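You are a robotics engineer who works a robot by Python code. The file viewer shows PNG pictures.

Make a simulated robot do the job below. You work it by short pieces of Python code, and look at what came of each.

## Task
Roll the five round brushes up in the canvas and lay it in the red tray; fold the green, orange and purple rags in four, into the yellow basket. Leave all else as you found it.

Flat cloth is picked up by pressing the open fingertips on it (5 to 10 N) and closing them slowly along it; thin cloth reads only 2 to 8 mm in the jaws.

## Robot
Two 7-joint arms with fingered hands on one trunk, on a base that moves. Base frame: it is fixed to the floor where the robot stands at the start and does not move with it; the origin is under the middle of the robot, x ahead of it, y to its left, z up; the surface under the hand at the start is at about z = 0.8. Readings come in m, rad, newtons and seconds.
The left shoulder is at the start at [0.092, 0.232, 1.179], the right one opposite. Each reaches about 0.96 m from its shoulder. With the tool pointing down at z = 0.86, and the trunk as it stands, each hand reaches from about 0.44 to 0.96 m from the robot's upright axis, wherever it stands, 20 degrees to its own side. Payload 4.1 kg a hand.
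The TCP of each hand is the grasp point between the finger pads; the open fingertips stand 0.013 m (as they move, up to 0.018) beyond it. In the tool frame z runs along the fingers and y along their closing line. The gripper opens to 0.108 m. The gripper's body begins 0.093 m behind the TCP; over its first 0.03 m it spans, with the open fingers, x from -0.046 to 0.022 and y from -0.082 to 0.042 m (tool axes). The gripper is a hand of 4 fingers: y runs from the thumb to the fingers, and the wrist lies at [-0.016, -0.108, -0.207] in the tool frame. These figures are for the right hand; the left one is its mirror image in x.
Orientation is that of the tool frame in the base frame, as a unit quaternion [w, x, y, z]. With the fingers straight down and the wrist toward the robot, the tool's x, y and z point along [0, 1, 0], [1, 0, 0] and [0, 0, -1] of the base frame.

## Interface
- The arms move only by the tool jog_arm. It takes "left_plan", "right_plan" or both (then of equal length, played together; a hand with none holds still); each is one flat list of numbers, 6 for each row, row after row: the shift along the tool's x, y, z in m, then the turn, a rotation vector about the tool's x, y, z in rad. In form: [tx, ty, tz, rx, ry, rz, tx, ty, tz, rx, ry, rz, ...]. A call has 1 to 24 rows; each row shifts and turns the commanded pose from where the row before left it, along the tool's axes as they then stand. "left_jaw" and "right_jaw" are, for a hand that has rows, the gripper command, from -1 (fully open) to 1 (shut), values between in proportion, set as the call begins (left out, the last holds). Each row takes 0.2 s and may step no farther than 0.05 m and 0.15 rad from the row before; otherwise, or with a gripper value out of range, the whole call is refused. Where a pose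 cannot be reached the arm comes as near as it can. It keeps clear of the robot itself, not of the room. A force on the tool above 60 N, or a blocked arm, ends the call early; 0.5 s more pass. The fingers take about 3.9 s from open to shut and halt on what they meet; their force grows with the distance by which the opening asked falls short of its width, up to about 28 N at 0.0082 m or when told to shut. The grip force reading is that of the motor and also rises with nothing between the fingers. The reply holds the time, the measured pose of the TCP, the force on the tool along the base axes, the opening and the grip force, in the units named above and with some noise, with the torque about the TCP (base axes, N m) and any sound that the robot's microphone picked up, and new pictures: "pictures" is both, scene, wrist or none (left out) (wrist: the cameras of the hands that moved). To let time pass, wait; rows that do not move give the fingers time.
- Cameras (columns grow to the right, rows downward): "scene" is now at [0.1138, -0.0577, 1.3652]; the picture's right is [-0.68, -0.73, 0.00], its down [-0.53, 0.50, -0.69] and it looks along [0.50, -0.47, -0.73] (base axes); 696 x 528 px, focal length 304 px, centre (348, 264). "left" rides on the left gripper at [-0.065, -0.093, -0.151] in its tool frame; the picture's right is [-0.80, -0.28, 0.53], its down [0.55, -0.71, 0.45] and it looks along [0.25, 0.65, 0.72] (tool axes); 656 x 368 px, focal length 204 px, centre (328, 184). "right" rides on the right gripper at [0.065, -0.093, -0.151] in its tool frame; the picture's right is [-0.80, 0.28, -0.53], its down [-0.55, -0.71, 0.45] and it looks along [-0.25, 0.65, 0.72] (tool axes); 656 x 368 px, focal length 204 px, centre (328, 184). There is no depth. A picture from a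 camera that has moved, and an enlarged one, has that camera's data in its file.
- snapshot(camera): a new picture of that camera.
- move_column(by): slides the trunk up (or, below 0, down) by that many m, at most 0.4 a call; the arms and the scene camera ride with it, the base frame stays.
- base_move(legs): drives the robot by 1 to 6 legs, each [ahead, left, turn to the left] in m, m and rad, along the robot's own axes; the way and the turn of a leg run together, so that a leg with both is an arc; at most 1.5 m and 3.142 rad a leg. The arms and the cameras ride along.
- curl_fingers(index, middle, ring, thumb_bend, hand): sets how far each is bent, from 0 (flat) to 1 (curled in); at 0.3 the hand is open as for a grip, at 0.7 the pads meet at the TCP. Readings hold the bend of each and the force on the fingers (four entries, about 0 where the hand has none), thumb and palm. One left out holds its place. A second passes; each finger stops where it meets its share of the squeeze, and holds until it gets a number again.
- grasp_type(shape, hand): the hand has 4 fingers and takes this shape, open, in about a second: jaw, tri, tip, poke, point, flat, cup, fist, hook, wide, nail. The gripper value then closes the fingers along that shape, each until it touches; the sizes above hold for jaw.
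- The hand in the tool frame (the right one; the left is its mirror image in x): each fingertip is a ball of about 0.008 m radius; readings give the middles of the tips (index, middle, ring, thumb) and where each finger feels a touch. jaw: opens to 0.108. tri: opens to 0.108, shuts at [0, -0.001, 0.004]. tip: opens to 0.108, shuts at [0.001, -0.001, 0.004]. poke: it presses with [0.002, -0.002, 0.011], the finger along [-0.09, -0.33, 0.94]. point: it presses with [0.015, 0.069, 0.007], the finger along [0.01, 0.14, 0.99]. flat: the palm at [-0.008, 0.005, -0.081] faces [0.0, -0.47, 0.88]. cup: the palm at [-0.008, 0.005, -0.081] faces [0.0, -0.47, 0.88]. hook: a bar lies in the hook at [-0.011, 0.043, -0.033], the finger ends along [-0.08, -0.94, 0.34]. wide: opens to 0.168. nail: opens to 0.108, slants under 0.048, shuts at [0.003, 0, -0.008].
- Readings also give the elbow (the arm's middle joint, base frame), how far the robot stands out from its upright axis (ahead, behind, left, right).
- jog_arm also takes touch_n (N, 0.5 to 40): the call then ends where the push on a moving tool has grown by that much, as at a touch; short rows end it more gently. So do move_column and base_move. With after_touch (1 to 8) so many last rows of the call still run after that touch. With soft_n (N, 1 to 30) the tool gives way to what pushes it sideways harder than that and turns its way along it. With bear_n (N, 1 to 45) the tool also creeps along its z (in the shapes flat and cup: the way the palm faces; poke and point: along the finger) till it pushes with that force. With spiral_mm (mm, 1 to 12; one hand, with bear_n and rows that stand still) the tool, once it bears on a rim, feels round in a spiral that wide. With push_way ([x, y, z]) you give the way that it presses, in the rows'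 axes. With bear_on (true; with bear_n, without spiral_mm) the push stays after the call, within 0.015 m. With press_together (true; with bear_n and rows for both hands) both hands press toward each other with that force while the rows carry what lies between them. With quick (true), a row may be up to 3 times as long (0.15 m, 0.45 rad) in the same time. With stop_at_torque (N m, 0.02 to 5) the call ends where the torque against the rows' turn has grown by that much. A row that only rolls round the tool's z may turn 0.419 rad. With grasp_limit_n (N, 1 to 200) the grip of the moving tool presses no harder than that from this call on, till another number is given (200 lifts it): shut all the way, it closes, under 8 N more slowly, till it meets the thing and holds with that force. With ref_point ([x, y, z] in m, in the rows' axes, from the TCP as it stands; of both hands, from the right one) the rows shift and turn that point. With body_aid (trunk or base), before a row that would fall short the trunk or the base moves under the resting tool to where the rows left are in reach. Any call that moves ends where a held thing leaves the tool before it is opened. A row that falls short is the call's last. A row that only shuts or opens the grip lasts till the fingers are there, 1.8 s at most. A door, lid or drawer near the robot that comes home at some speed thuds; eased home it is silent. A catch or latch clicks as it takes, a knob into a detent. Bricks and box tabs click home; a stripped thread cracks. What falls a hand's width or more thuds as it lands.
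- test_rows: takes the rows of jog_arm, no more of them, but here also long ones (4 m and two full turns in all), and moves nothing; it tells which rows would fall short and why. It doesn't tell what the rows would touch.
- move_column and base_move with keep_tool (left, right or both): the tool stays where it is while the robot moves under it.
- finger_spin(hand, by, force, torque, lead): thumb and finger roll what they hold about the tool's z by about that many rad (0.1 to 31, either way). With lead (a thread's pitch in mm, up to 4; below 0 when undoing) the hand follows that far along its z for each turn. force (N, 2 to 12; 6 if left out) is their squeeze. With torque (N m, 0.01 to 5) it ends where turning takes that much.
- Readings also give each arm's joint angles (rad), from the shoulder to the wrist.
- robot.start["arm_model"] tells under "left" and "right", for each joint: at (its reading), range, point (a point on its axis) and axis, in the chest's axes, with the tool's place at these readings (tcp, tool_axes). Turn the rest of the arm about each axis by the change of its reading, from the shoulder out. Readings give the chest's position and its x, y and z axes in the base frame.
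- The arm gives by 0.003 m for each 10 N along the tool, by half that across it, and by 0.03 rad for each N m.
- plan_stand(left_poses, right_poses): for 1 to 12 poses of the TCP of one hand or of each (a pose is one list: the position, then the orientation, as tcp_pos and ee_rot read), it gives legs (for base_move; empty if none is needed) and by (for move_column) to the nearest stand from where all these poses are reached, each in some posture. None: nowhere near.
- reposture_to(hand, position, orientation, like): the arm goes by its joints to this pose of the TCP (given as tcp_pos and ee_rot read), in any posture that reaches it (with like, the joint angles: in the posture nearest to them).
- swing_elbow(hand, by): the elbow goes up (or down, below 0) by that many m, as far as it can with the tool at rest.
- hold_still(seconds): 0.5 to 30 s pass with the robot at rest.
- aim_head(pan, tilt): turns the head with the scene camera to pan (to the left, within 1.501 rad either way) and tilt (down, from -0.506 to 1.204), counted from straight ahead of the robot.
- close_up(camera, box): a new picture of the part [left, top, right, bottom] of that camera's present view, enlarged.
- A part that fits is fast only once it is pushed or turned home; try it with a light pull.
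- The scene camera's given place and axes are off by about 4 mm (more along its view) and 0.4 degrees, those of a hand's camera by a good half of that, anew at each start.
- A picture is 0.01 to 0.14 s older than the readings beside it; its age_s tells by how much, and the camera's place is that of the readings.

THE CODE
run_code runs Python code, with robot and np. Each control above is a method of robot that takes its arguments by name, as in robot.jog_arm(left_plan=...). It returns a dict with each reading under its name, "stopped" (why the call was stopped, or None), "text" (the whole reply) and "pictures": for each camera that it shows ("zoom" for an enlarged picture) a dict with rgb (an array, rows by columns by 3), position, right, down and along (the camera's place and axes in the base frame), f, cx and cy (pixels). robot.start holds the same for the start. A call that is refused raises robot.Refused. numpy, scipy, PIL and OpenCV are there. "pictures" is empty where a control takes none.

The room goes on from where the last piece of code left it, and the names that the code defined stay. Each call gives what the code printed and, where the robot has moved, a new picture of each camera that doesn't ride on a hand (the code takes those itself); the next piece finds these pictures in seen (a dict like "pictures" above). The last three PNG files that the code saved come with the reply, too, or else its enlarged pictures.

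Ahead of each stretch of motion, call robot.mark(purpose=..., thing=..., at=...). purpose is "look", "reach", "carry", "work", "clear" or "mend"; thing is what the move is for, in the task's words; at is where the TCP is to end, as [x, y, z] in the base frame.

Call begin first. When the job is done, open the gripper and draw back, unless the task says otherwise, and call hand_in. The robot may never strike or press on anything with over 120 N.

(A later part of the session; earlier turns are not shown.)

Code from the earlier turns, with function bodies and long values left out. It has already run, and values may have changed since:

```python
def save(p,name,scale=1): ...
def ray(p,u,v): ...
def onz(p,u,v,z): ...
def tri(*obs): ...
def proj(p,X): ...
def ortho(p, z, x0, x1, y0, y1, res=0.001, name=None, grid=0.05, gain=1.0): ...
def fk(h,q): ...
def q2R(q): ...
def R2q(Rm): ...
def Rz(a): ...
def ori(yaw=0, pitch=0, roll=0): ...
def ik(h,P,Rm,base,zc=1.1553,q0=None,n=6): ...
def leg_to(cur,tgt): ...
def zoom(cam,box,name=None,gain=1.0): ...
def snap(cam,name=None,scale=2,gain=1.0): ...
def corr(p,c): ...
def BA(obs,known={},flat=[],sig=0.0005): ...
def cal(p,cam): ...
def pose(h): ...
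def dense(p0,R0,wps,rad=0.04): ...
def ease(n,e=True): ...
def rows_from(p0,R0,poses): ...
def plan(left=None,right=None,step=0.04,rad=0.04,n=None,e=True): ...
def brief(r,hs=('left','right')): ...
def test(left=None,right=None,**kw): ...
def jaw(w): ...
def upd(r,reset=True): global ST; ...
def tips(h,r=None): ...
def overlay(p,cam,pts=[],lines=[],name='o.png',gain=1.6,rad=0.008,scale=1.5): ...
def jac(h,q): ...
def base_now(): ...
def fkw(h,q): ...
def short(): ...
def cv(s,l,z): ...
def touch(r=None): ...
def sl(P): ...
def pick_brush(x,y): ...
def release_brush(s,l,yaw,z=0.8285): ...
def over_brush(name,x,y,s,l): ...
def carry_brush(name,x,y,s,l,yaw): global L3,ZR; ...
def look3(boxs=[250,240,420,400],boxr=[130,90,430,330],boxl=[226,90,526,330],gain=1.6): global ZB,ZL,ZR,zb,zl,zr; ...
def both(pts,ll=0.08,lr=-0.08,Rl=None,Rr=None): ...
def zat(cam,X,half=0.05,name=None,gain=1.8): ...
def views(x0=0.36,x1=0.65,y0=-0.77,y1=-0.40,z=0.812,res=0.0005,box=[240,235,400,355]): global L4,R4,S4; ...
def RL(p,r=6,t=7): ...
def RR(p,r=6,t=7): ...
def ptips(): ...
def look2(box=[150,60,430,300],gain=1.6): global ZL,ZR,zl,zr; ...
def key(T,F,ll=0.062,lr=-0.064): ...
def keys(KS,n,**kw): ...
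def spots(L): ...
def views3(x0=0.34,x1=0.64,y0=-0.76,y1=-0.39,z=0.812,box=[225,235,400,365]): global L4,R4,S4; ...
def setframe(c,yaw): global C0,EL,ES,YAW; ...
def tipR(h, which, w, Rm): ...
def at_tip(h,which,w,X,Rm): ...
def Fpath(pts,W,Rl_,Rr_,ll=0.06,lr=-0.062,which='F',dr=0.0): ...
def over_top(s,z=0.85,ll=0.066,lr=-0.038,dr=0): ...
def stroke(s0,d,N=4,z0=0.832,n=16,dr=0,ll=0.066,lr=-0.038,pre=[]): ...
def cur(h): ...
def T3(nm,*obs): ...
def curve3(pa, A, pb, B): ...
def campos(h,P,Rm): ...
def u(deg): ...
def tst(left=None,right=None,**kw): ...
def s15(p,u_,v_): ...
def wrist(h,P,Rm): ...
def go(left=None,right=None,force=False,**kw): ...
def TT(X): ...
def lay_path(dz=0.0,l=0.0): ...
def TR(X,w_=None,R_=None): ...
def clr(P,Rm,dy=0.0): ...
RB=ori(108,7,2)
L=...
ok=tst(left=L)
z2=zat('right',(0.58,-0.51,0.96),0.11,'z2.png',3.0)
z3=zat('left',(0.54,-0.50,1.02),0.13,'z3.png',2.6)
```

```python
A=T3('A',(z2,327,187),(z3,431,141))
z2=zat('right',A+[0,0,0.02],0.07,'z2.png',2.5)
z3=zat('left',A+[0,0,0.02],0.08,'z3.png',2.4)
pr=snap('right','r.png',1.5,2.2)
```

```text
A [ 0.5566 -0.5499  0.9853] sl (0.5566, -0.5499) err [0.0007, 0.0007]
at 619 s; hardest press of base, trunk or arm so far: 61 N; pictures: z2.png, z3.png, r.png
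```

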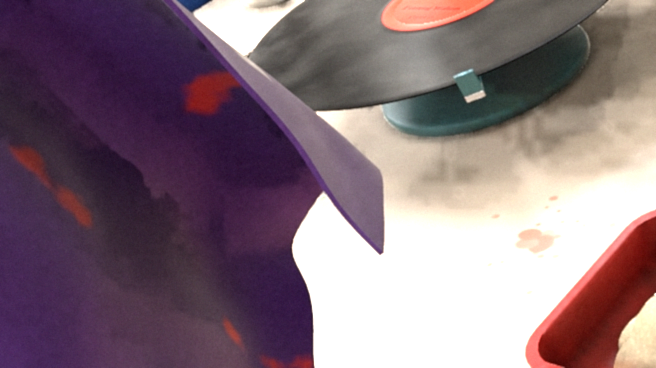

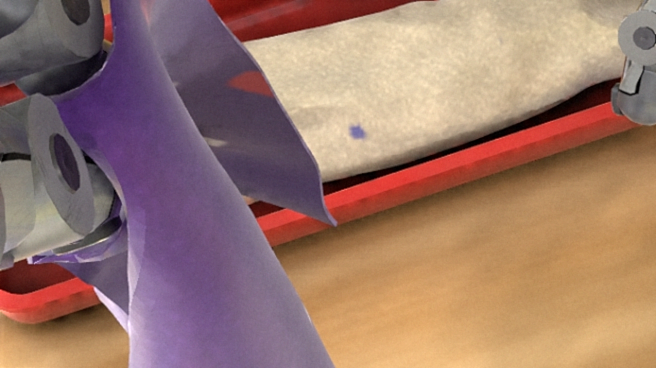

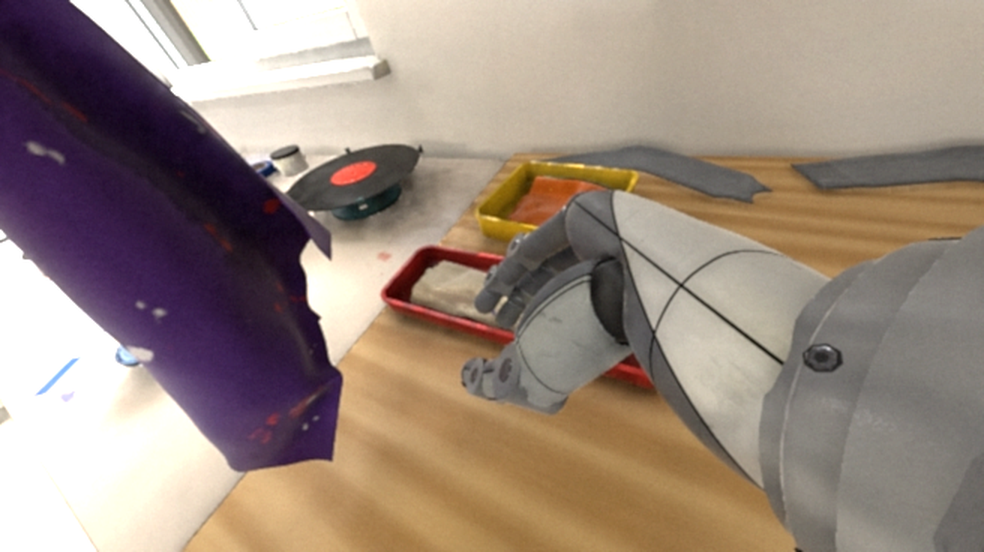

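```python
A=T3('A',(z2,382,253),(z3,336,225))
Rd=T3('red',(z2,212,90),(z3,250,82))
print(np.linalg.norm(A-Rd), np.linalg.norm(Rd-pose('left')[0]))
edgeL=[(205,0),(240,42),(270,90),(300,130),(318,168),(322,205),(336,225)]
curve3(z2,[(170,2),(230,70),(280,135),(322,188),(350,225)],z3,edgeL)
edge2=[(336,225),(300,213),(262,202),(235,193)]
curve3(z2,[(383,220),(382,190),(380,168)],z3,edge2)
zt=zat('scene',(0.53,-0.50,1.14),0.05,'z.png',2.4)
zu=zat('left',(0.53,-0.50,1.14),0.05,'z3.png',2.0)
```

```text
A [ 0.5565 -0.5498  0.9851] sl (0.5565, -0.5498) err [0.001, 0.001]
red [ 0.5654 -0.5361  1.0329] sl (0.5654, -0.5361) err [0.0098, 0.0098]
0.0504832245049271 0.1290186889000962
(170, 2) (0.5575, -0.5413) 1.0472 [0.0, 0.0]
(230, 70) (0.5574, -0.5443) 1.033 [0.0, 0.0]
(280, 135) (0.5565, -0.5465) 1.0185 [0.0, 0.0]
(322, 188) (0.5568, -0.5467) 1.0045 [0.0, 0.0]
(350, 225) (0.5566, -0.5473) 0.9943 [0.0, 0.0]
(383, 220) (0.5711, -0.5342) 0.9818 [0.0, 0.0]
(382, 190) (0.5758, -0.5301) 0.9849 [0.002, 0.002]
(380, 168) (0.5761, -0.5306) 0.9893 [0.0043, 0.0043]
at 619 s; hardest press of base, trunk or arm so far: 61 N; pictures: z.png, z3.png
```

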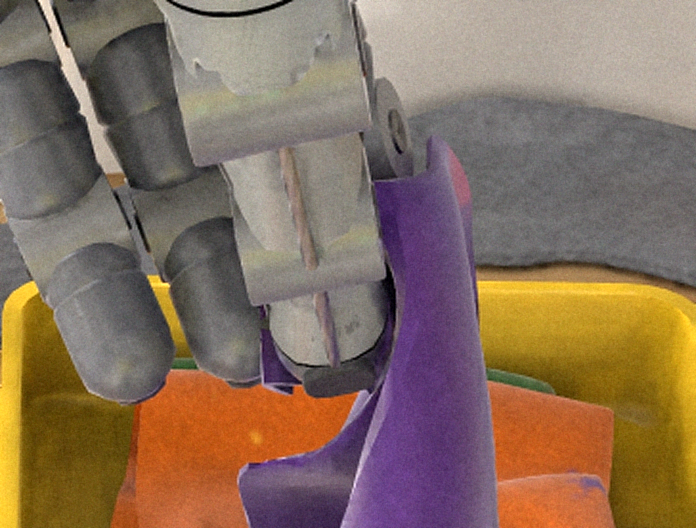

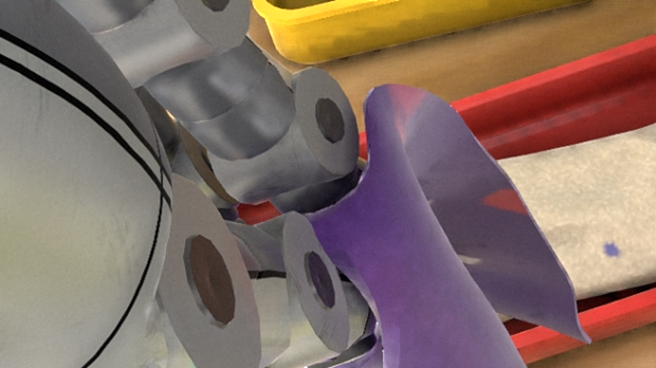

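```python
L=[(np.array([0.515,-0.49,1.145]),ori(42,0,-20))]
R=[(np.array([0.580,-0.580,1.012]),ori(-2,0,65))]
ok=tst(left=L,right=R)
print(wrist('right',*R[0]))
if ok:
    robot.mark(purpose='reach',thing='purple rag',at=[0.580,-0.580,1.012])
    r=go(left=L,right=R,n=14)
```

```text
7 rows: ok
[ 0.4653 -0.7705  1.085 ]
left p [0.5147, -0.4893, 1.1452] F [-0.2, 0.6, 0.5] w 0.0 g 14.8 ff [0.0, 0.0, 0.0, 0.0, 0.1, 0.0] q [ 2.11  0.29 -1.46  1.52 -1.74  1.57 -0.75] el [0.362, -0.176, 1.423]
right p [0.5797, -0.5804, 1.0125] F [-3.5, -0.2, 0.0] w 0.0298 g 0.1 ff [0.1, 0.1, 0.0, 0.0, 0.1, 0.0] q [ 0.84  1.63 -1.19  2.17  2.17  0.07  0.61] el [0.218, -0.941, 1.259]
  > left joints allow a turn about the tool's z of: [1.745, -4.189]
  > right joints allow a turn about the tool's z of: [0.0, 0.0]
  > hardest press of base, trunk or arm so far: 61 N
  > stops so far: 1
at 623 s; hardest press of base, trunk or arm so far: 61 N; pictures: scene
```

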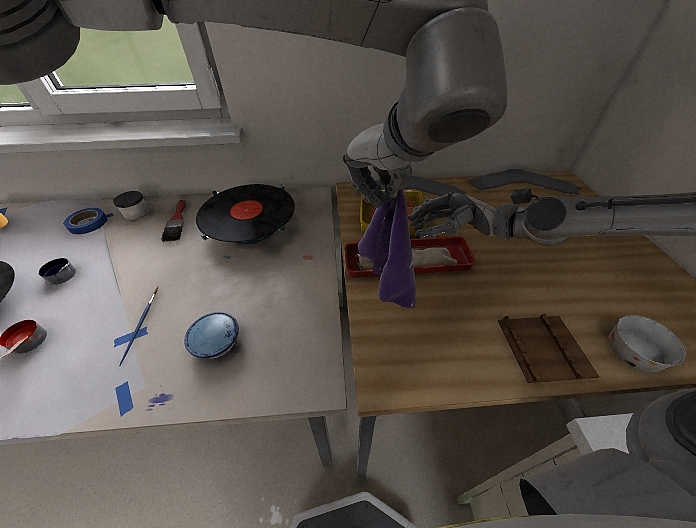

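```python
z=zat('scene',(0.57,-0.53,1.01),0.08,'z.png',2.4)
z2=zat('right',(0.58,-0.52,1.0),0.06,'z2.png',2.5)
z3=zat('left',(0.575,-0.53,1.01),0.08,'z3.png',2.4)
```

```text
at 624 s; hardest press of base, trunk or arm so far: 61 N; pictures: z.png, z2.png, z3.png
```

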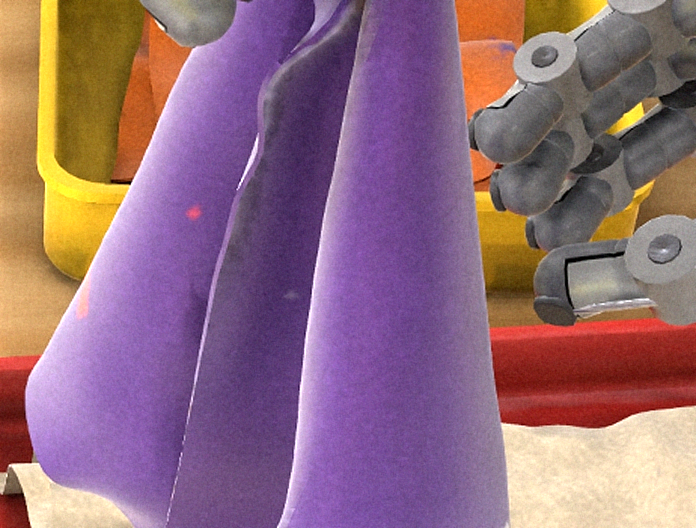

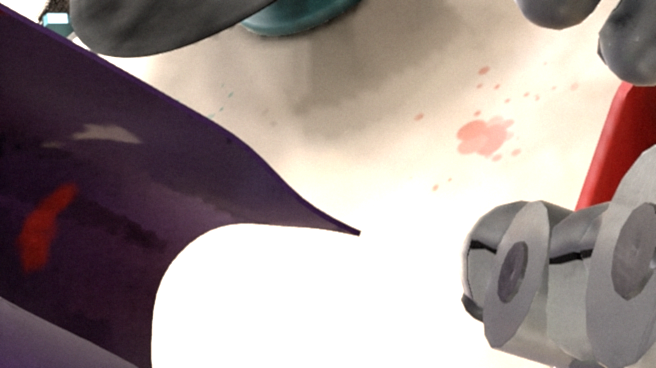

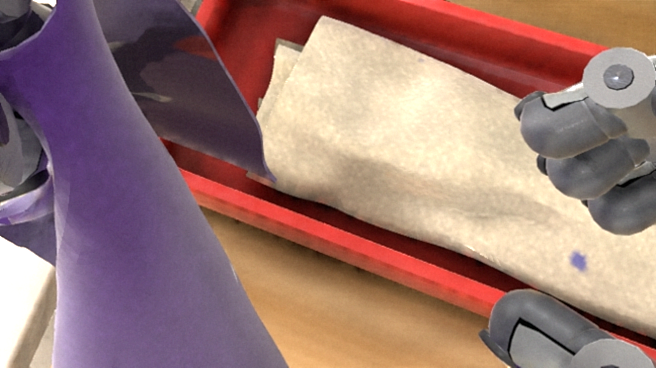

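```python
z2=zat('right',(0.58,-0.51,1.0),0.07,'z2.png',1.6)
z3=zat('left',(0.575,-0.51,1.01),0.07,'z3.png',2.2)
pr=snap('right','r.png',1.5,1.6)
```

```text
at 625 s; hardest press of base, trunk or arm so far: 61 N; pictures: z2.png, z3.png, r.png
```

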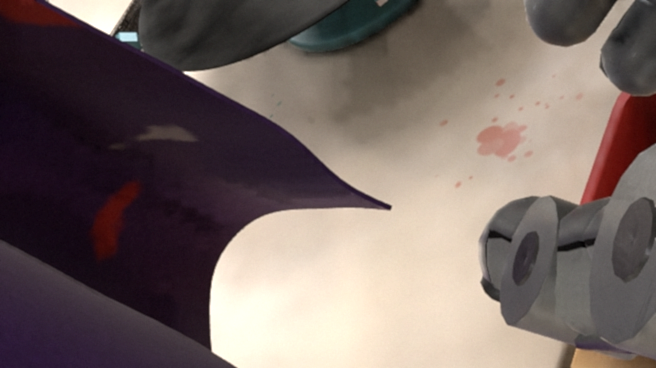

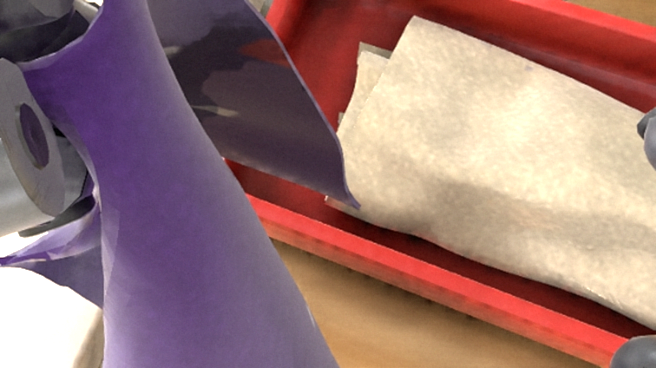

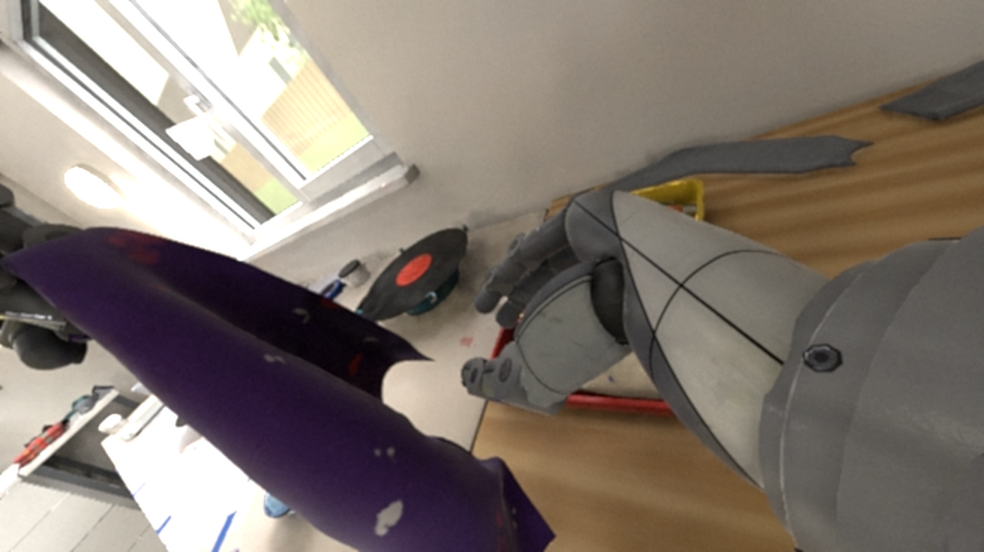

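```python
A=T3('A',(z2,391,207),(z3,359,207))
edgeL=[(248,0),(280,45),(310,90),(335,135),(345,165),(346,190),(359,207)]
curve3(z2,[(140,55),(220,95),(290,135),(335,175),(365,197)],z3,edgeL)
edge2=[(359,207),(330,197),(290,183),(250,168),(222,157)]
curve3(z2,[(350,207),(310,207),(275,211),(245,226)],z3,edge2)
T3('white',(z2,168,133),(z3,225,113))
```

```text
A [ 0.5831 -0.5136  0.9855] sl (0.5831, -0.5136) err [0.0007, 0.0007]
(140, 55) (0.5771, -0.5061) 1.0511 [0.0, 0.0]
(220, 95) (0.5809, -0.5073) 1.0329 [0.0, 0.0]
(290, 135) (0.5834, -0.5092) 1.015 [0.0, 0.0]
(335, 175) (0.5824, -0.5108) 1.0013 [0.0, 0.0]
(365, 197) (0.5834, -0.5103) 0.9908 [0.0, 0.0]
(350, 207) (0.5788, -0.5113) 0.9943 [0.0, 0.0]
(310, 207) (0.5787, -0.5002) 0.9957 [0.0, 0.0]
(275, 211) (0.5815, -0.4827) 0.9913 [0.0001, 0.0001]
(245, 226) (0.5766, -0.4828) 0.9974 [0.0024, 0.0024]
white [ 0.5769 -0.4878  1.0278] sl (0.5769, -0.4878) err [0.0005, 0.0005]
at 625 s; hardest press of base, trunk or arm so far: 61 N; pictures: none, as the robot has not moved
```

```python
RA=ori(6,0,65)
PA=np.array([0.582,-0.4955,1.0075])
W=[(np.array([0.585,-0.535,1.016]),RA),(PA,RA)]
print(tst(right=W))
robot.mark(purpose='reach',thing='purple rag',at=PA.tolist())
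r=go(right=W,n=9)
z2=zat('right',(0.58,-0.50,1.005),0.05,'z2.png',1.6)
z3=zat('left',(0.58,-0.50,1.01),0.06,'z3.png',2.2)
```

```text
3 rows: ok
True
right p [0.5815, -0.4957, 1.0082] F [-3.1, -1.1, -0.5] w 0.0298 g 0.0 ff [0.0, 0.1, 0.0, 0.0, 0.1, 0.0] q [ 1.2   1.48 -1.54  2.16  2.2   0.12  0.58] el [0.286, -0.906, 1.265]
  > right joints allow a turn about the tool's z of: [2.967, 0.0]
  > hardest press of base, trunk or arm so far: 61 N
  > stops so far: 1
at 627 s; hardest press of base, trunk or arm so far: 61 N; pictures: scene, z2.png, z3.png
```

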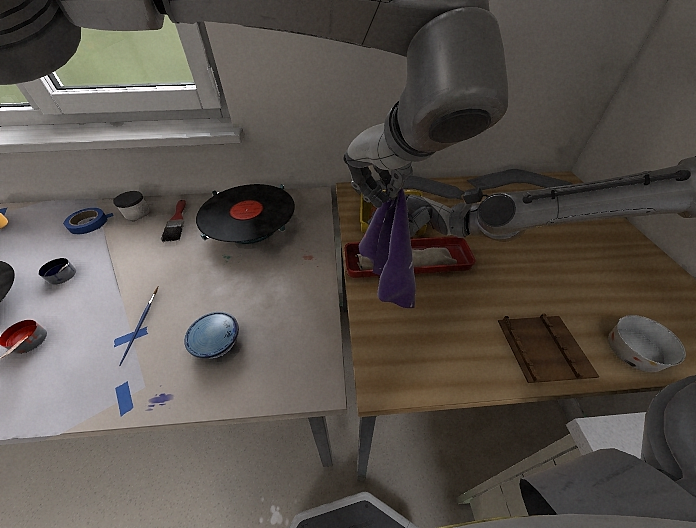

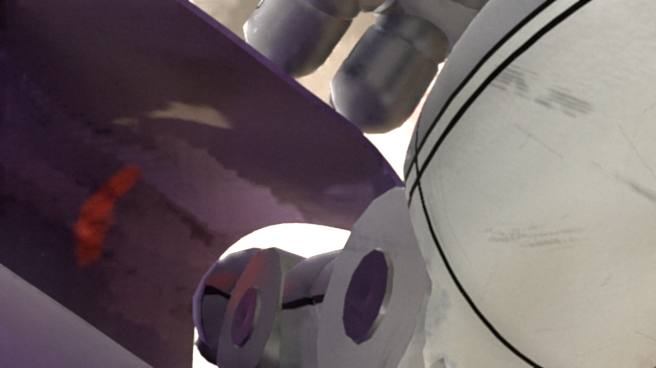

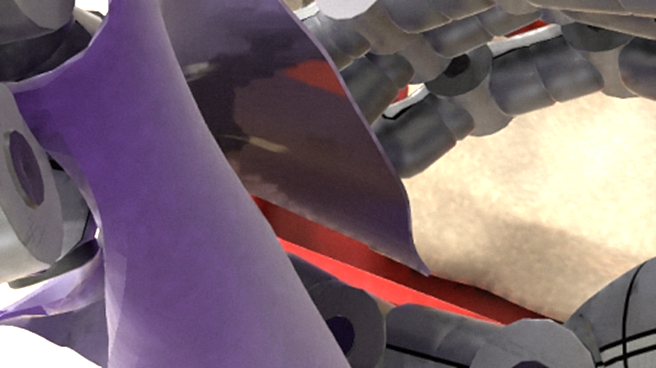

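```python
robot.mark(purpose='work',thing='purple rag',at=PA.tolist())
r=upd(robot.jog_arm(right_plan=[0]*6*7,right_jaw=1,grasp_limit_n=15))
brief(r,['right'])
z2=zat('right',(0.58,-0.50,1.005),0.05,'z2.png',1.6)
z3=zat('left',(0.58,-0.50,1.01),0.06,'z3.png',2.2)
L=[(np.array([0.51,-0.492,1.115]),ori(20,-2,-14)),(np.array([0.495,-0.50,1.07]),ori(-6,-5,-8))]
R=[(np.array([0.565,-0.60,1.035]),ori(6,-5,50)),(np.array([0.495,-0.680,1.07]),ori(6,-12,30))]
print(tst(left=L,right=R))
```

```text
right p [0.5815, -0.4958, 1.008] F [-3.3, -1.2, -0.5] w 0.0 g 14.7 ff [0.1, 0.0, 0.0, 0.1, 0.0, 0.0] q [ 1.2   1.48 -1.54  2.16  2.2   0.12  0.58] el [0.286, -0.906, 1.265]
  > right joints allow a turn about the tool's z of: [2.967, 0.0]
  > hardest press of base, trunk or arm so far: 61 N
  > stops so far: 1
8 rows: ok
True
at 630 s; hardest press of base, trunk or arm so far: 61 N; pictures: scene, z2.png, z3.png
```

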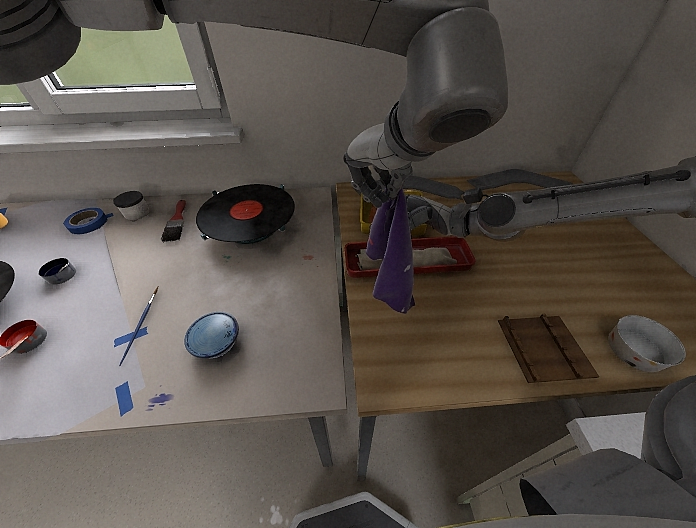

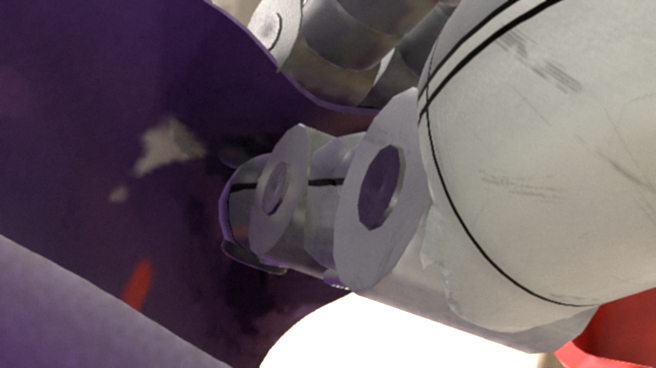

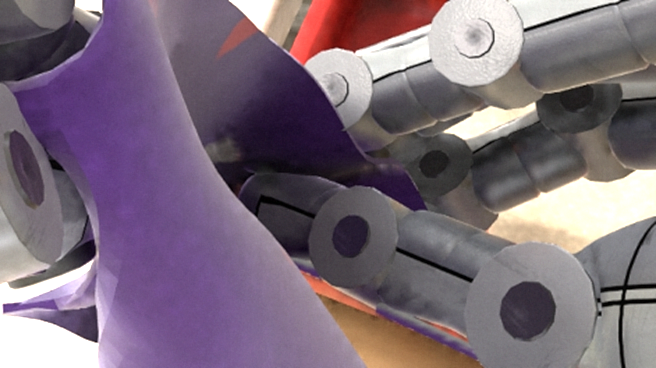

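```python
robot.mark(purpose='work',thing='purple rag',at=[0.495,-0.680,1.07])
r=go(left=L,right=R,n=16)
```

```text
left p [0.4947, -0.5005, 1.0695] F [0.3, 0.2, 1.2] w 0.0 g 15.1 ff [0.0, 0.1, 0.1, 0.0, 0.0, 0.1] q [ 1.92  0.37 -1.46  1.59 -1.78  1.19 -1.58] el [0.392, -0.123, 1.365]
right p [0.4953, -0.6794, 1.0701] F [0.9, -0.3, 0.3] w 0.0 g 15.1 ff [0.0, 0.0, 0.0, 0.0, 0.0, 0.1] q [ 1.63  1.94 -1.72  2.3   1.84 -0.69  0.81] el [0.131, -0.945, 1.343]
  > left joints allow a turn about the tool's z of: [0.873, -1.396]
  > right joints allow a turn about the tool's z of: [2.967, -0.873]
  > hardest press of base, trunk or arm so far: 61 N
  > stops so far: 1
at 634 s; hardest press of base, trunk or arm so far: 61 N; pictures: scene
```

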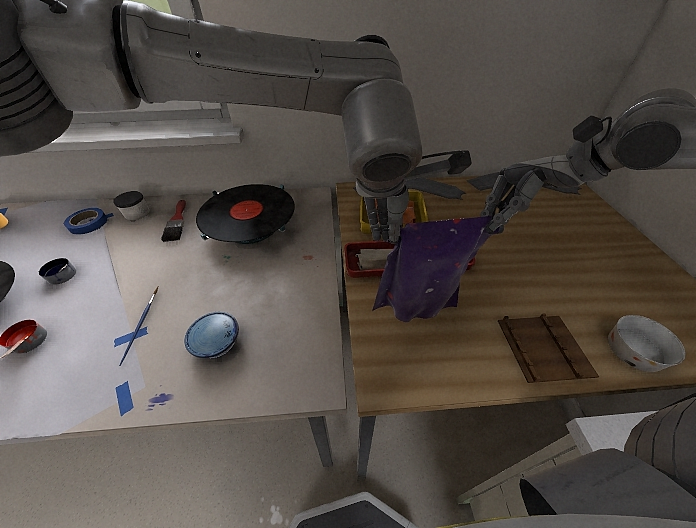

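```python
z=zat('scene',(0.495,-0.59,0.96),0.17,'z.png',2.2)
pl=snap('left','l.png',1.5,1.8)
pr=snap('right','r.png',1.5,1.8)
```

```text
at 636 s; hardest press of base, trunk or arm so far: 61 N; pictures: z.png, l.png, r.png
```

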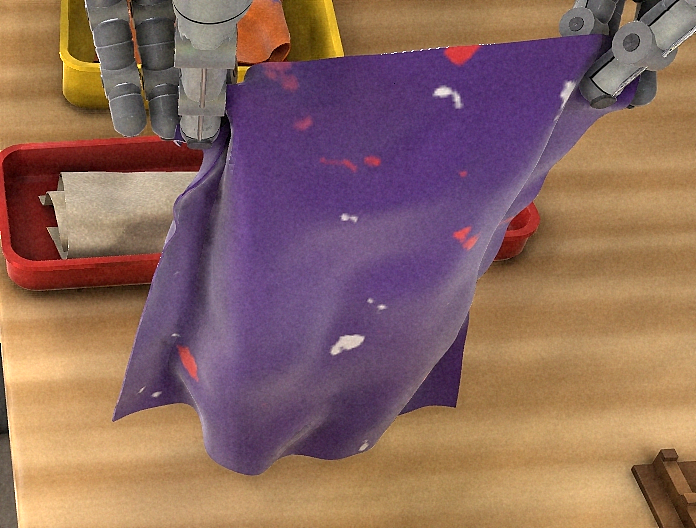

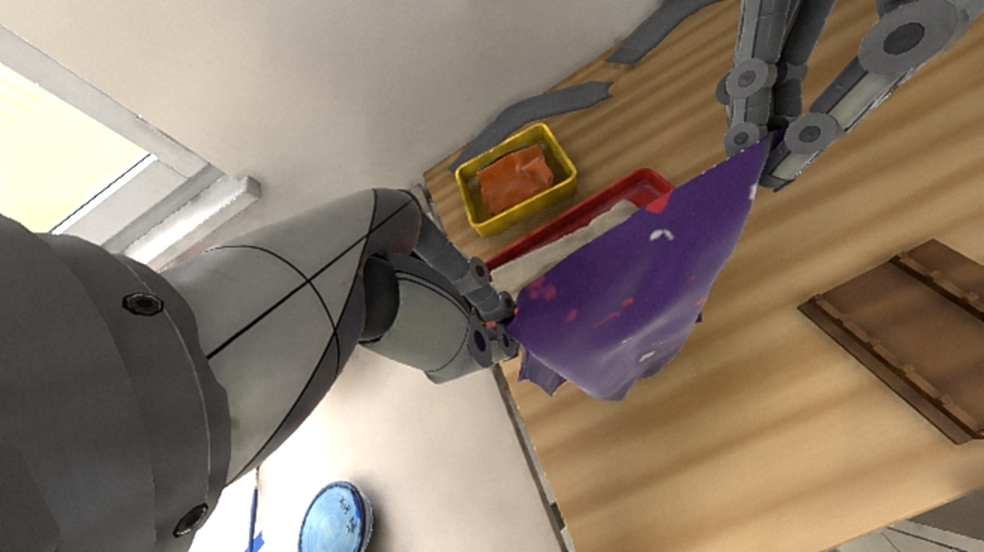

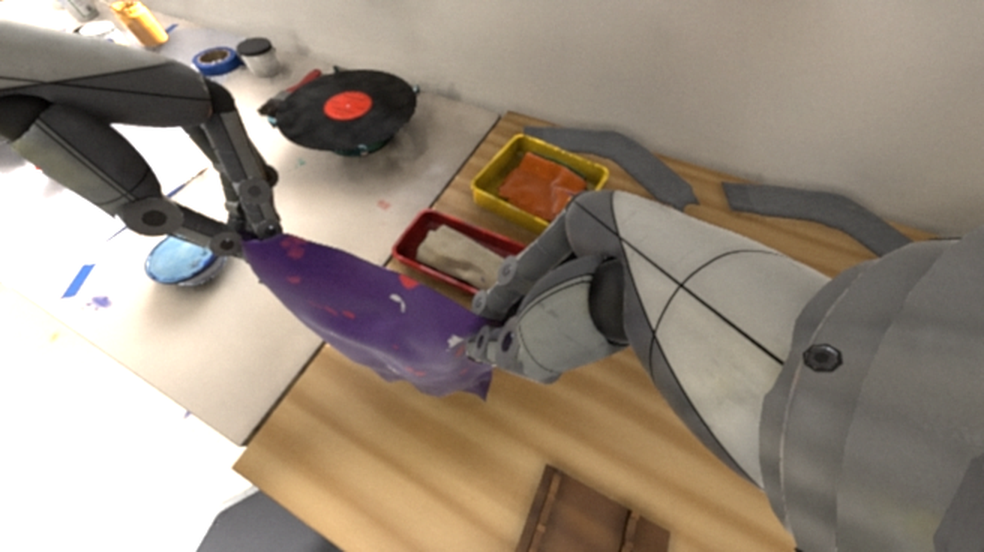

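```python
zl=zat('left',(0.50,-0.59,1.0),0.13,'z2.png',2.2)
zr=zat('right',(0.50,-0.57,1.0),0.13,'z3.png',2.2)
zs=zat('scene',(0.50,-0.51,1.06),0.04,'z.png',2.4)
```

```text
at 636 s; hardest press of base, trunk or arm so far: 61 N; pictures: z2.png, z3.png, z.png
```

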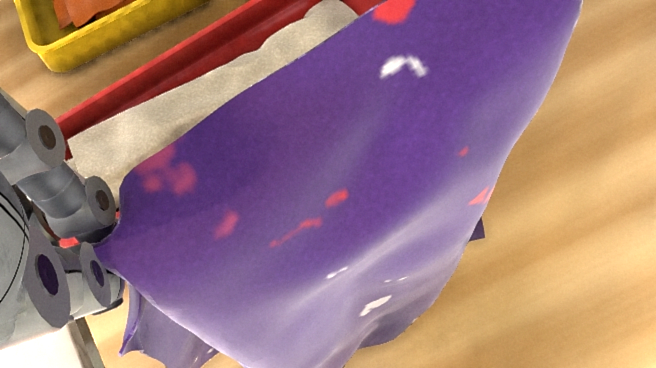

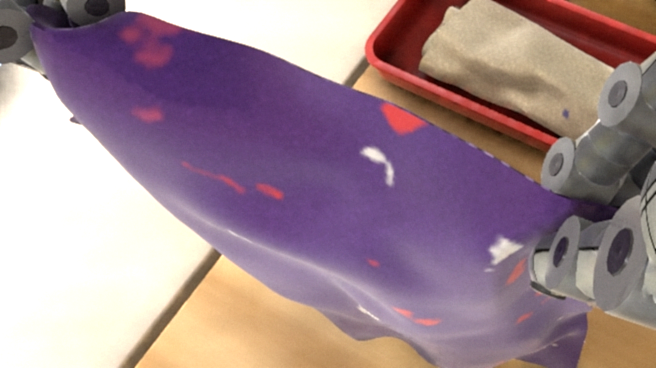

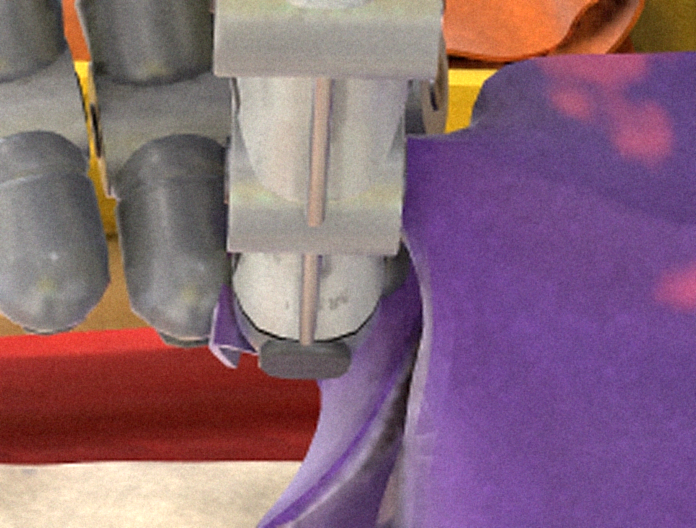

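```python
T3('pink',(z,289,82),(zl,181,179),(zr,152,54))
T3('redtop',(z,461,55),(zl,393,12),(zr,402,120))
T3('red2',(z,373,161),(zl,337,198),(zr,270,191))
T3('whitebig',(z,347,344),(zl,375,306))
T3('CR',(z,456,407),(zl,484,238))
T3('CL',(z,112,421),(zl,120,355))
T3('red3',(z,463,174),(zl,463,151),(zr,373,263))
topR=[(62,28),(100,22),(128,12),(180,28),(260,52),(320,78),(385,102),(440,130),(500,162),(570,200)]
curve3(z,[(245,78),(262,63),(320,57),(400,51),(480,44),(540,40),(590,35)],zr,topR)
```

```text
pink [ 0.4962 -0.5403  1.0802] sl (0.4962, -0.5403) err [0.0006, 0.0009, 0.0004]
redtop [ 0.5062 -0.6197  1.0776] sl (0.5062, -0.6197) err [0.0007, 0.0012, 0.0007]
red2 [ 0.4792 -0.5782  1.046 ] sl (0.4792, -0.5782) err [0.0004, 0.0012, 0.0008]
whitebig [ 0.4662 -0.584   0.9356] sl (0.4662, -0.584) err [0.0005, 0.0005]
CR [ 0.4843 -0.6718  0.8424] sl (0.4843, -0.6718) err [0.001, 0.001]
CL [ 0.519  -0.4661  0.8471] sl (0.519, -0.4661) err [0.0213, 0.0213]
red3 [ 0.4729 -0.6183  1.0389] sl (0.4729, -0.6183) err [0.0004, 0.0011, 0.0007]
(245, 78) (0.4952, -0.52) 1.0861 [0.0, 0.0]
(262, 63) (0.5027, -0.5292) 1.087 [0.0, 0.0]
(320, 57) (0.5068, -0.5561) 1.084 [0.0, 0.0]
(400, 51) (0.5081, -0.5923) 1.0821 [0.0, 0.0]
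(480, 44) (0.5066, -0.6272) 1.0832 [0.0, 0.0]
(540, 40) (0.5031, -0.6521) 1.0853 [0.0, 0.0]
(590, 35) (0.4995, -0.6718) 1.0885 [0.0001, 0.0001]
at 636 s; hardest press of base, trunk or arm so far: 61 N; pictures: none, as the robot has not moved
```

```python
L=[(np.array([0.452,-0.498,1.042]),ori(-6,2,-4))]
R=[(np.array([0.452,-0.694,1.040]),ori(6,-3,28))]
ok=tst(left=L,right=R)
if ok:
    robot.mark(purpose='work',thing='purple rag',at=[0.452,-0.694,1.040])
    r=go(left=L,right=R,n=9)
```

```text
2 rows: ok
left p [0.4526, -0.4974, 1.0423] F [0.6, -1.0, 0.5] w 0.0 g 15.0 ff [0.0, 0.0, 0.0, 0.1, 0.0, 0.0] q [ 1.98  0.31 -1.51  1.77 -1.94  1.27 -1.33] el [0.385, -0.152, 1.379]
right p [0.4524, -0.6936, 1.0397] F [-0.5, -0.2, 0.0] w 0.0 g 14.7 ff [0.0, 0.0, 0.1, 0.0, 0.0, 0.0] q [ 1.59  2.11 -1.88  2.47  1.51 -0.47  0.87] el [0.067, -0.95, 1.333]
  > left joints allow a turn about the tool's z of: [1.047, -1.571]
  > right joints allow a turn about the tool's z of: [0.175, 0.0]
  > hardest press of base, trunk or arm so far: 61 N
  > stops so far: 1
at 638 s; hardest press of base, trunk or arm so far: 61 N; pictures: scene
```

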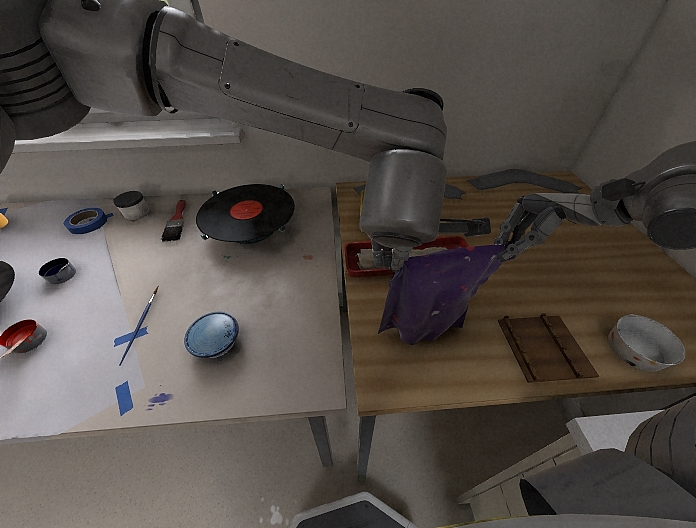

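```python
z=zat('scene',(0.45,-0.595,0.93),0.17,'z.png',2.2)
zl=zat('left',(0.45,-0.60,0.93),0.15,'z2.png',2.2)
zr=zat('right',(0.45,-0.58,0.93),0.15,'z3.png',2.2)
```

```text
at 639 s; hardest press of base, trunk or arm so far: 61 N; pictures: z.png, z2.png, z3.png
```

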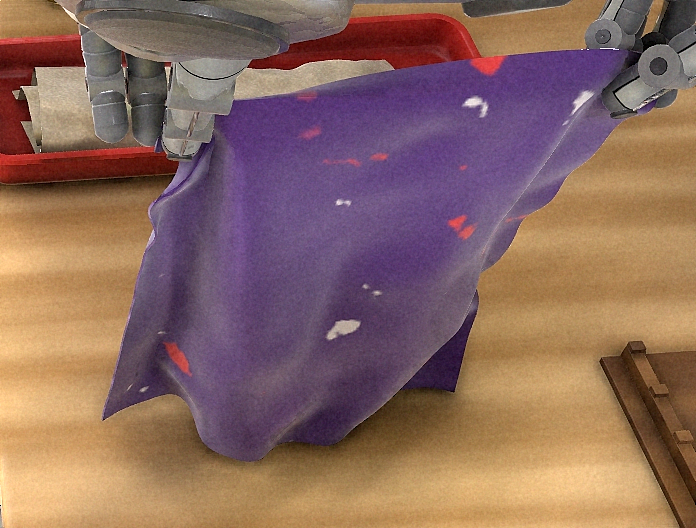

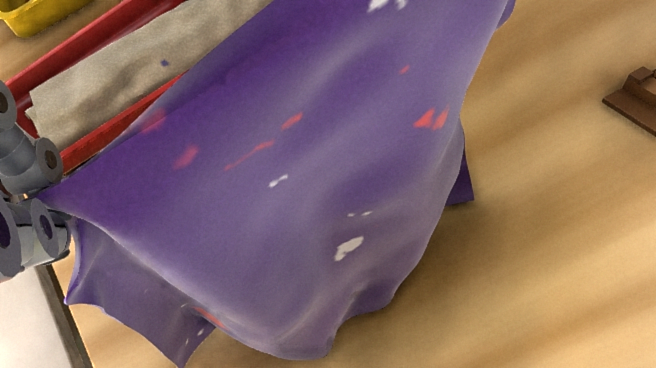

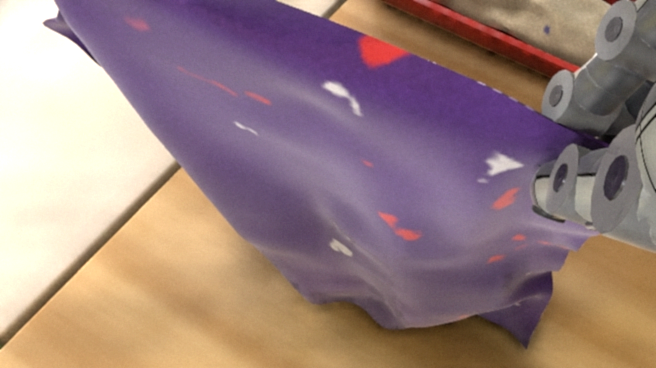

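```python
L=[(np.array([0.485,-0.498,1.015]),ori(-6,0,-6)),(np.array([0.56,-0.499,0.95]),ori(-6,-2,-8)),(np.array([0.635,-0.500,0.90]),ori(-6,-3,-10))]
R=[(np.array([0.485,-0.694,1.014]),ori(6,-3,24)),(np.array([0.56,-0.695,0.95]),ori(6,-3,20)),(np.array([0.635,-0.696,0.901]),ori(6,-3,16))]
ok=tst(left=L,right=R)
if ok:
    robot.mark(purpose='work',thing='purple rag',at=[0.635,-0.696,0.901])
    r=go(left=L,right=R,n=16)
    ps=snap('scene')
    z=zat('scene',(0.53,-0.60,0.83),0.19,'z.png',2.0)
    ortho(ps,0.803,0.35,0.70,-0.80,-0.40,0.0005,'o.png',0.05,1.8)
    z2=zat('left',(0.52,-0.65,0.83),0.15,'z2.png',2.0)
```

```text
8 rows: ok
left p [0.6339, -0.5003, 0.8995] F [0.1, -0.5, 1.2] w 0.0 g 14.9 ff [0.0, 0.0, 0.0, 0.1, 0.1, 0.0] q [ 1.62  0.18 -1.6   1.09 -1.93  0.87 -1.85] el [0.412, -0.152, 1.229]
right p [0.6355, -0.6964, 0.9028] F [-1.2, 2.4, -0.3] w 0.0 g 14.8 ff [0.0, 0.0, 0.0, 0.0, 0.0, 0.1] q [ 1.38  1.51 -1.95  1.92  0.96 -0.29  1.27] el [0.281, -0.905, 1.29]
  > left joints allow a turn about the tool's z of: [0.524, -0.873]
  > right joints allow a turn about the tool's z of: [3.142, -5.934]
  > hardest press of base, trunk or arm so far: 61 N
  > stops so far: 1
at 643 s; hardest press of base, trunk or arm so far: 61 N; pictures: scene, z.png, o.png, z2.png
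```

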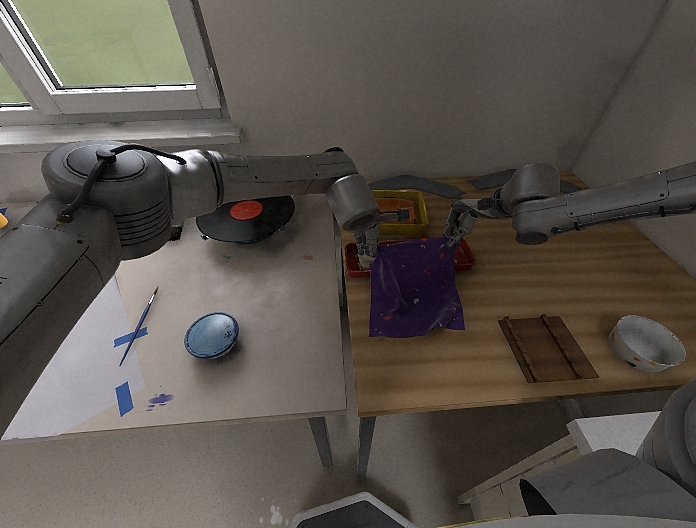

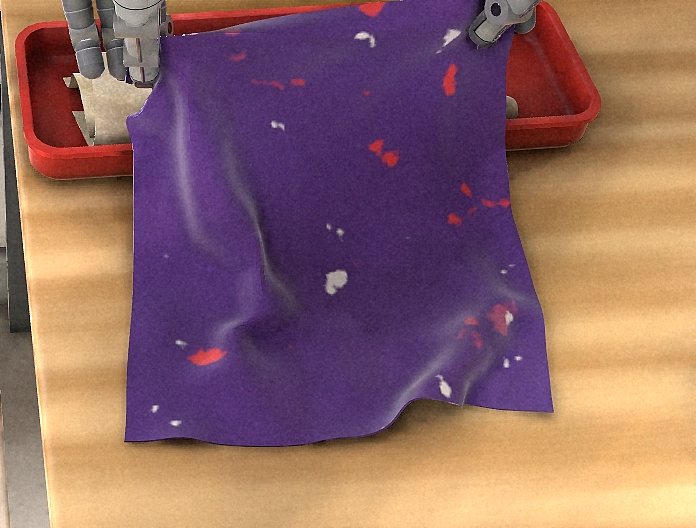

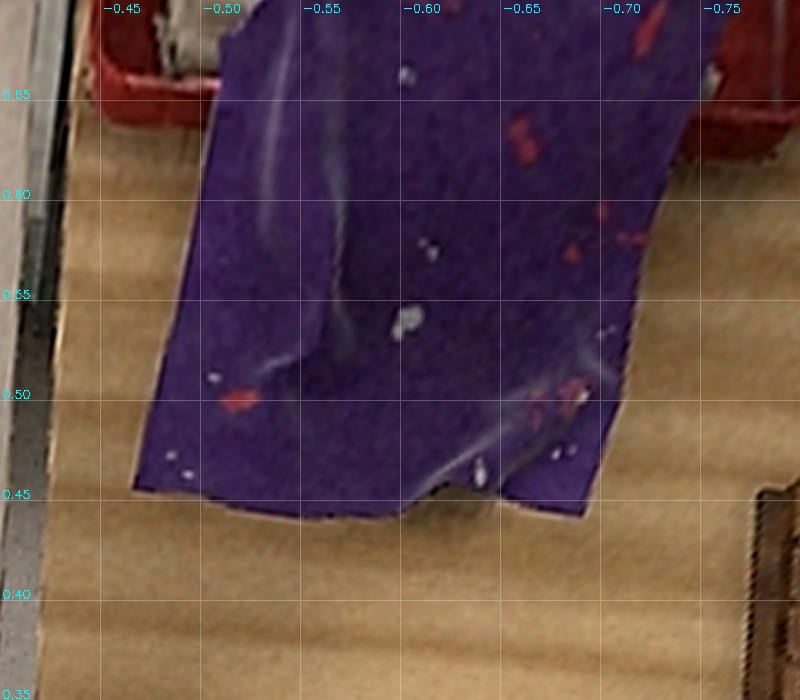

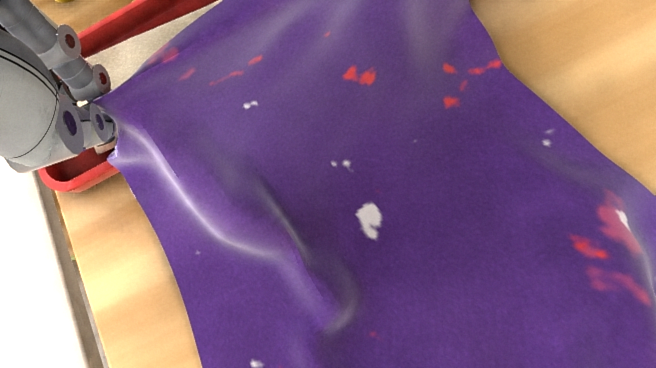

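```python
L=[(np.array([0.650,-0.487,0.895]),ori(-6,-2,-10))]
R=[(np.array([0.652,-0.683,0.896]),ori(6,-2,16))]
ok=tst(left=L,right=R)
if ok:
    robot.mark(purpose='work',thing='purple rag',at=[0.652,-0.683,0.896])
    r=go(left=L,right=R,n=4)
    ps=snap('scene')
    z=zat('scene',(0.53,-0.60,0.83),0.19,'z.png',2.0)
    ortho(ps,0.803,0.35,0.70,-0.80,-0.40,0.0005,'o.png',0.05,1.8)
    z2=zat('right',(0.54,-0.55,0.83),0.15,'z2.png',2.0)
```

```text
1 rows: ok
left p [0.6508, -0.487, 0.8952] F [0.5, -1.4, 1.0] w 0.0 g 14.9 ff [0.0, 0.0, 0.0, 0.0, 0.1, 0.1] q [ 1.61  0.19 -1.6   1.06 -1.93  0.84 -1.88] el [0.413, -0.146, 1.224]
right p [0.6516, -0.6833, 0.8952] F [-0.8, 0.3, 0.4] w 0.0 g 14.5 ff [0.0, 0.1, 0.0, 0.0, 0.1, 0.1] q [ 1.31  1.46 -1.88  1.88  0.86 -0.31  1.37] el [0.293, -0.9, 1.274]
  > left joints allow a turn about the tool's z of: [0.524, -0.873]
  > right joints allow a turn about the tool's z of: [3.142, -2.443]
  > hardest press of base, trunk or arm so far: 61 N
  > stops so far: 1
at 644 s; hardest press of base, trunk or arm so far: 61 N; pictures: scene, z.png, o.png, z2.png
```

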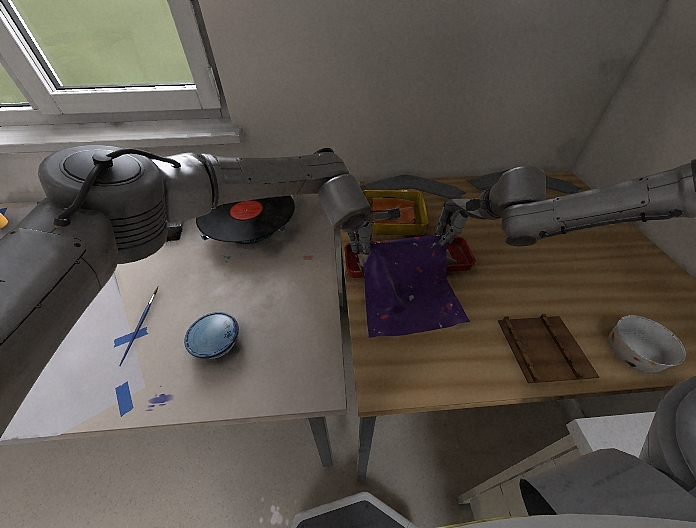

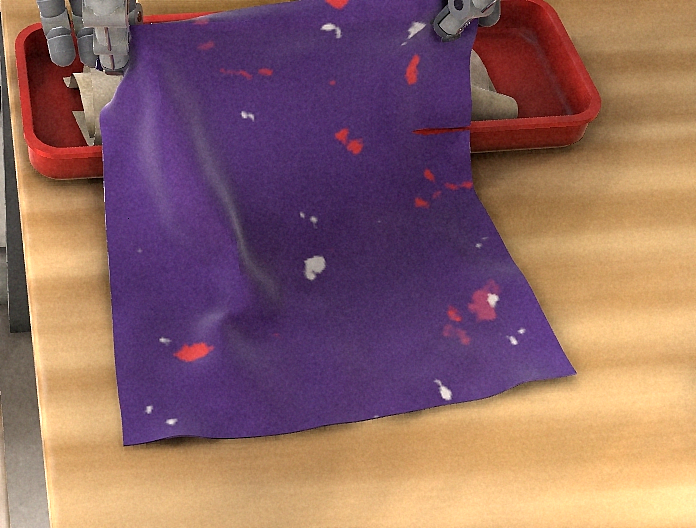

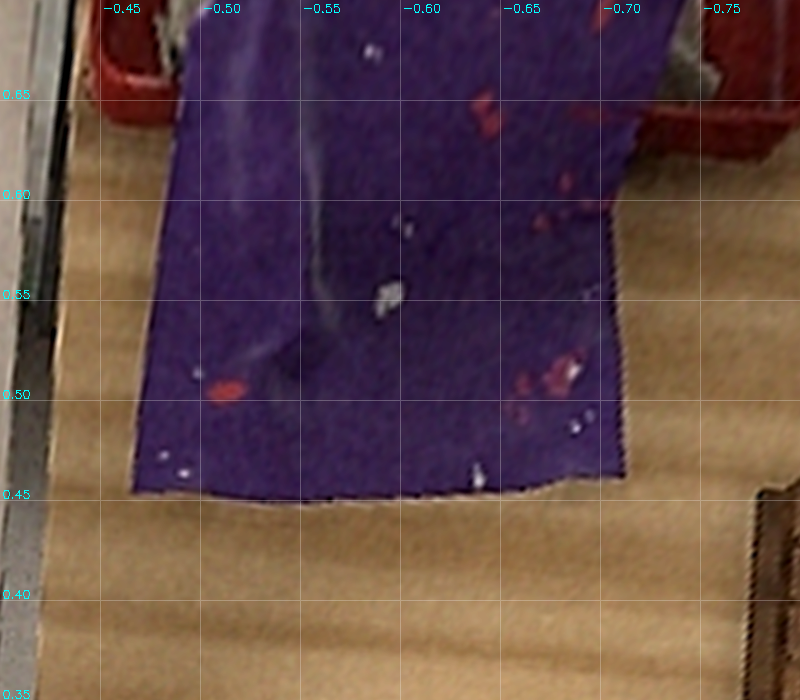

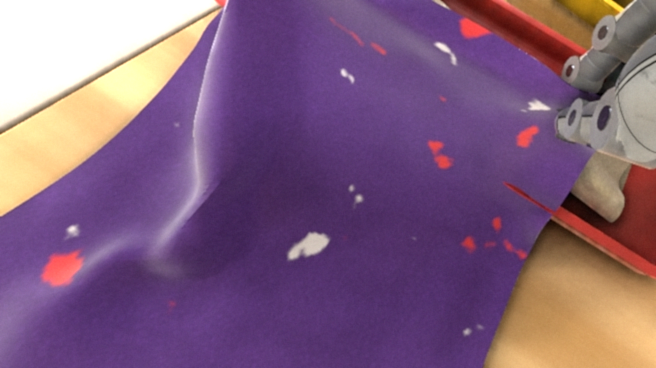

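```python
L=[(np.array([0.590,-0.491,0.905]),ori(-6,-2,-8)),(np.array([0.525,-0.494,0.868]),ori(-6,-2,-8)),(np.array([0.484,-0.496,0.840]),ori(-6,-2,-8))]
R=[(np.array([0.594,-0.687,0.907]),ori(6,-2,16)),(np.array([0.531,-0.690,0.870]),ori(6,-2,16)),(np.array([0.492,-0.692,0.842]),ori(6,-2,16))]
ok=tst(left=L,right=R)
if ok:
    robot.mark(purpose='work',thing='purple rag',at=[0.492,-0.692,0.842])
    r=go(left=L,right=R,n=14)
    z=zat('scene',(0.52,-0.60,0.82),0.17,'z.png',2.0)
    z2=zat('right',(0.50,-0.52,0.82),0.10,'z2.png',2.0)
    z3=zat('left',(0.50,-0.67,0.82),0.11,'z3.png',2.0)
```

```text
6 rows: ok
left p [0.4835, -0.4963, 0.8399] F [1.0, 0.0, 1.0] w 0.0 g 15.3 ff [0.1, 0.1, 0.0, 0.0, 0.0, 0.0] q [ 1.63  0.17 -1.7   1.58 -2.26  1.07 -1.26] el [0.412, -0.157, 1.225]
right p [0.4924, -0.6922, 0.8429] F [0.4, -1.1, -0.4] w 0.0 g 15.5 ff [0.0, 0.0, 0.1, 0.0, 0.0, 0.0] q [ 0.73  1.67 -1.58  2.14  0.05 -0.32  1.9 ] el [0.193, -0.951, 1.249]
  > left joints allow a turn about the tool's z of: [1.745, -1.745]
  > right joints allow a turn about the tool's z of: [1.92, -6.283]
  > hardest press of base, trunk or arm so far: 61 N
  > stops so far: 1
at 647 s; hardest press of base, trunk or arm so far: 61 N; pictures: scene, z.png, z2.png, z3.png
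```

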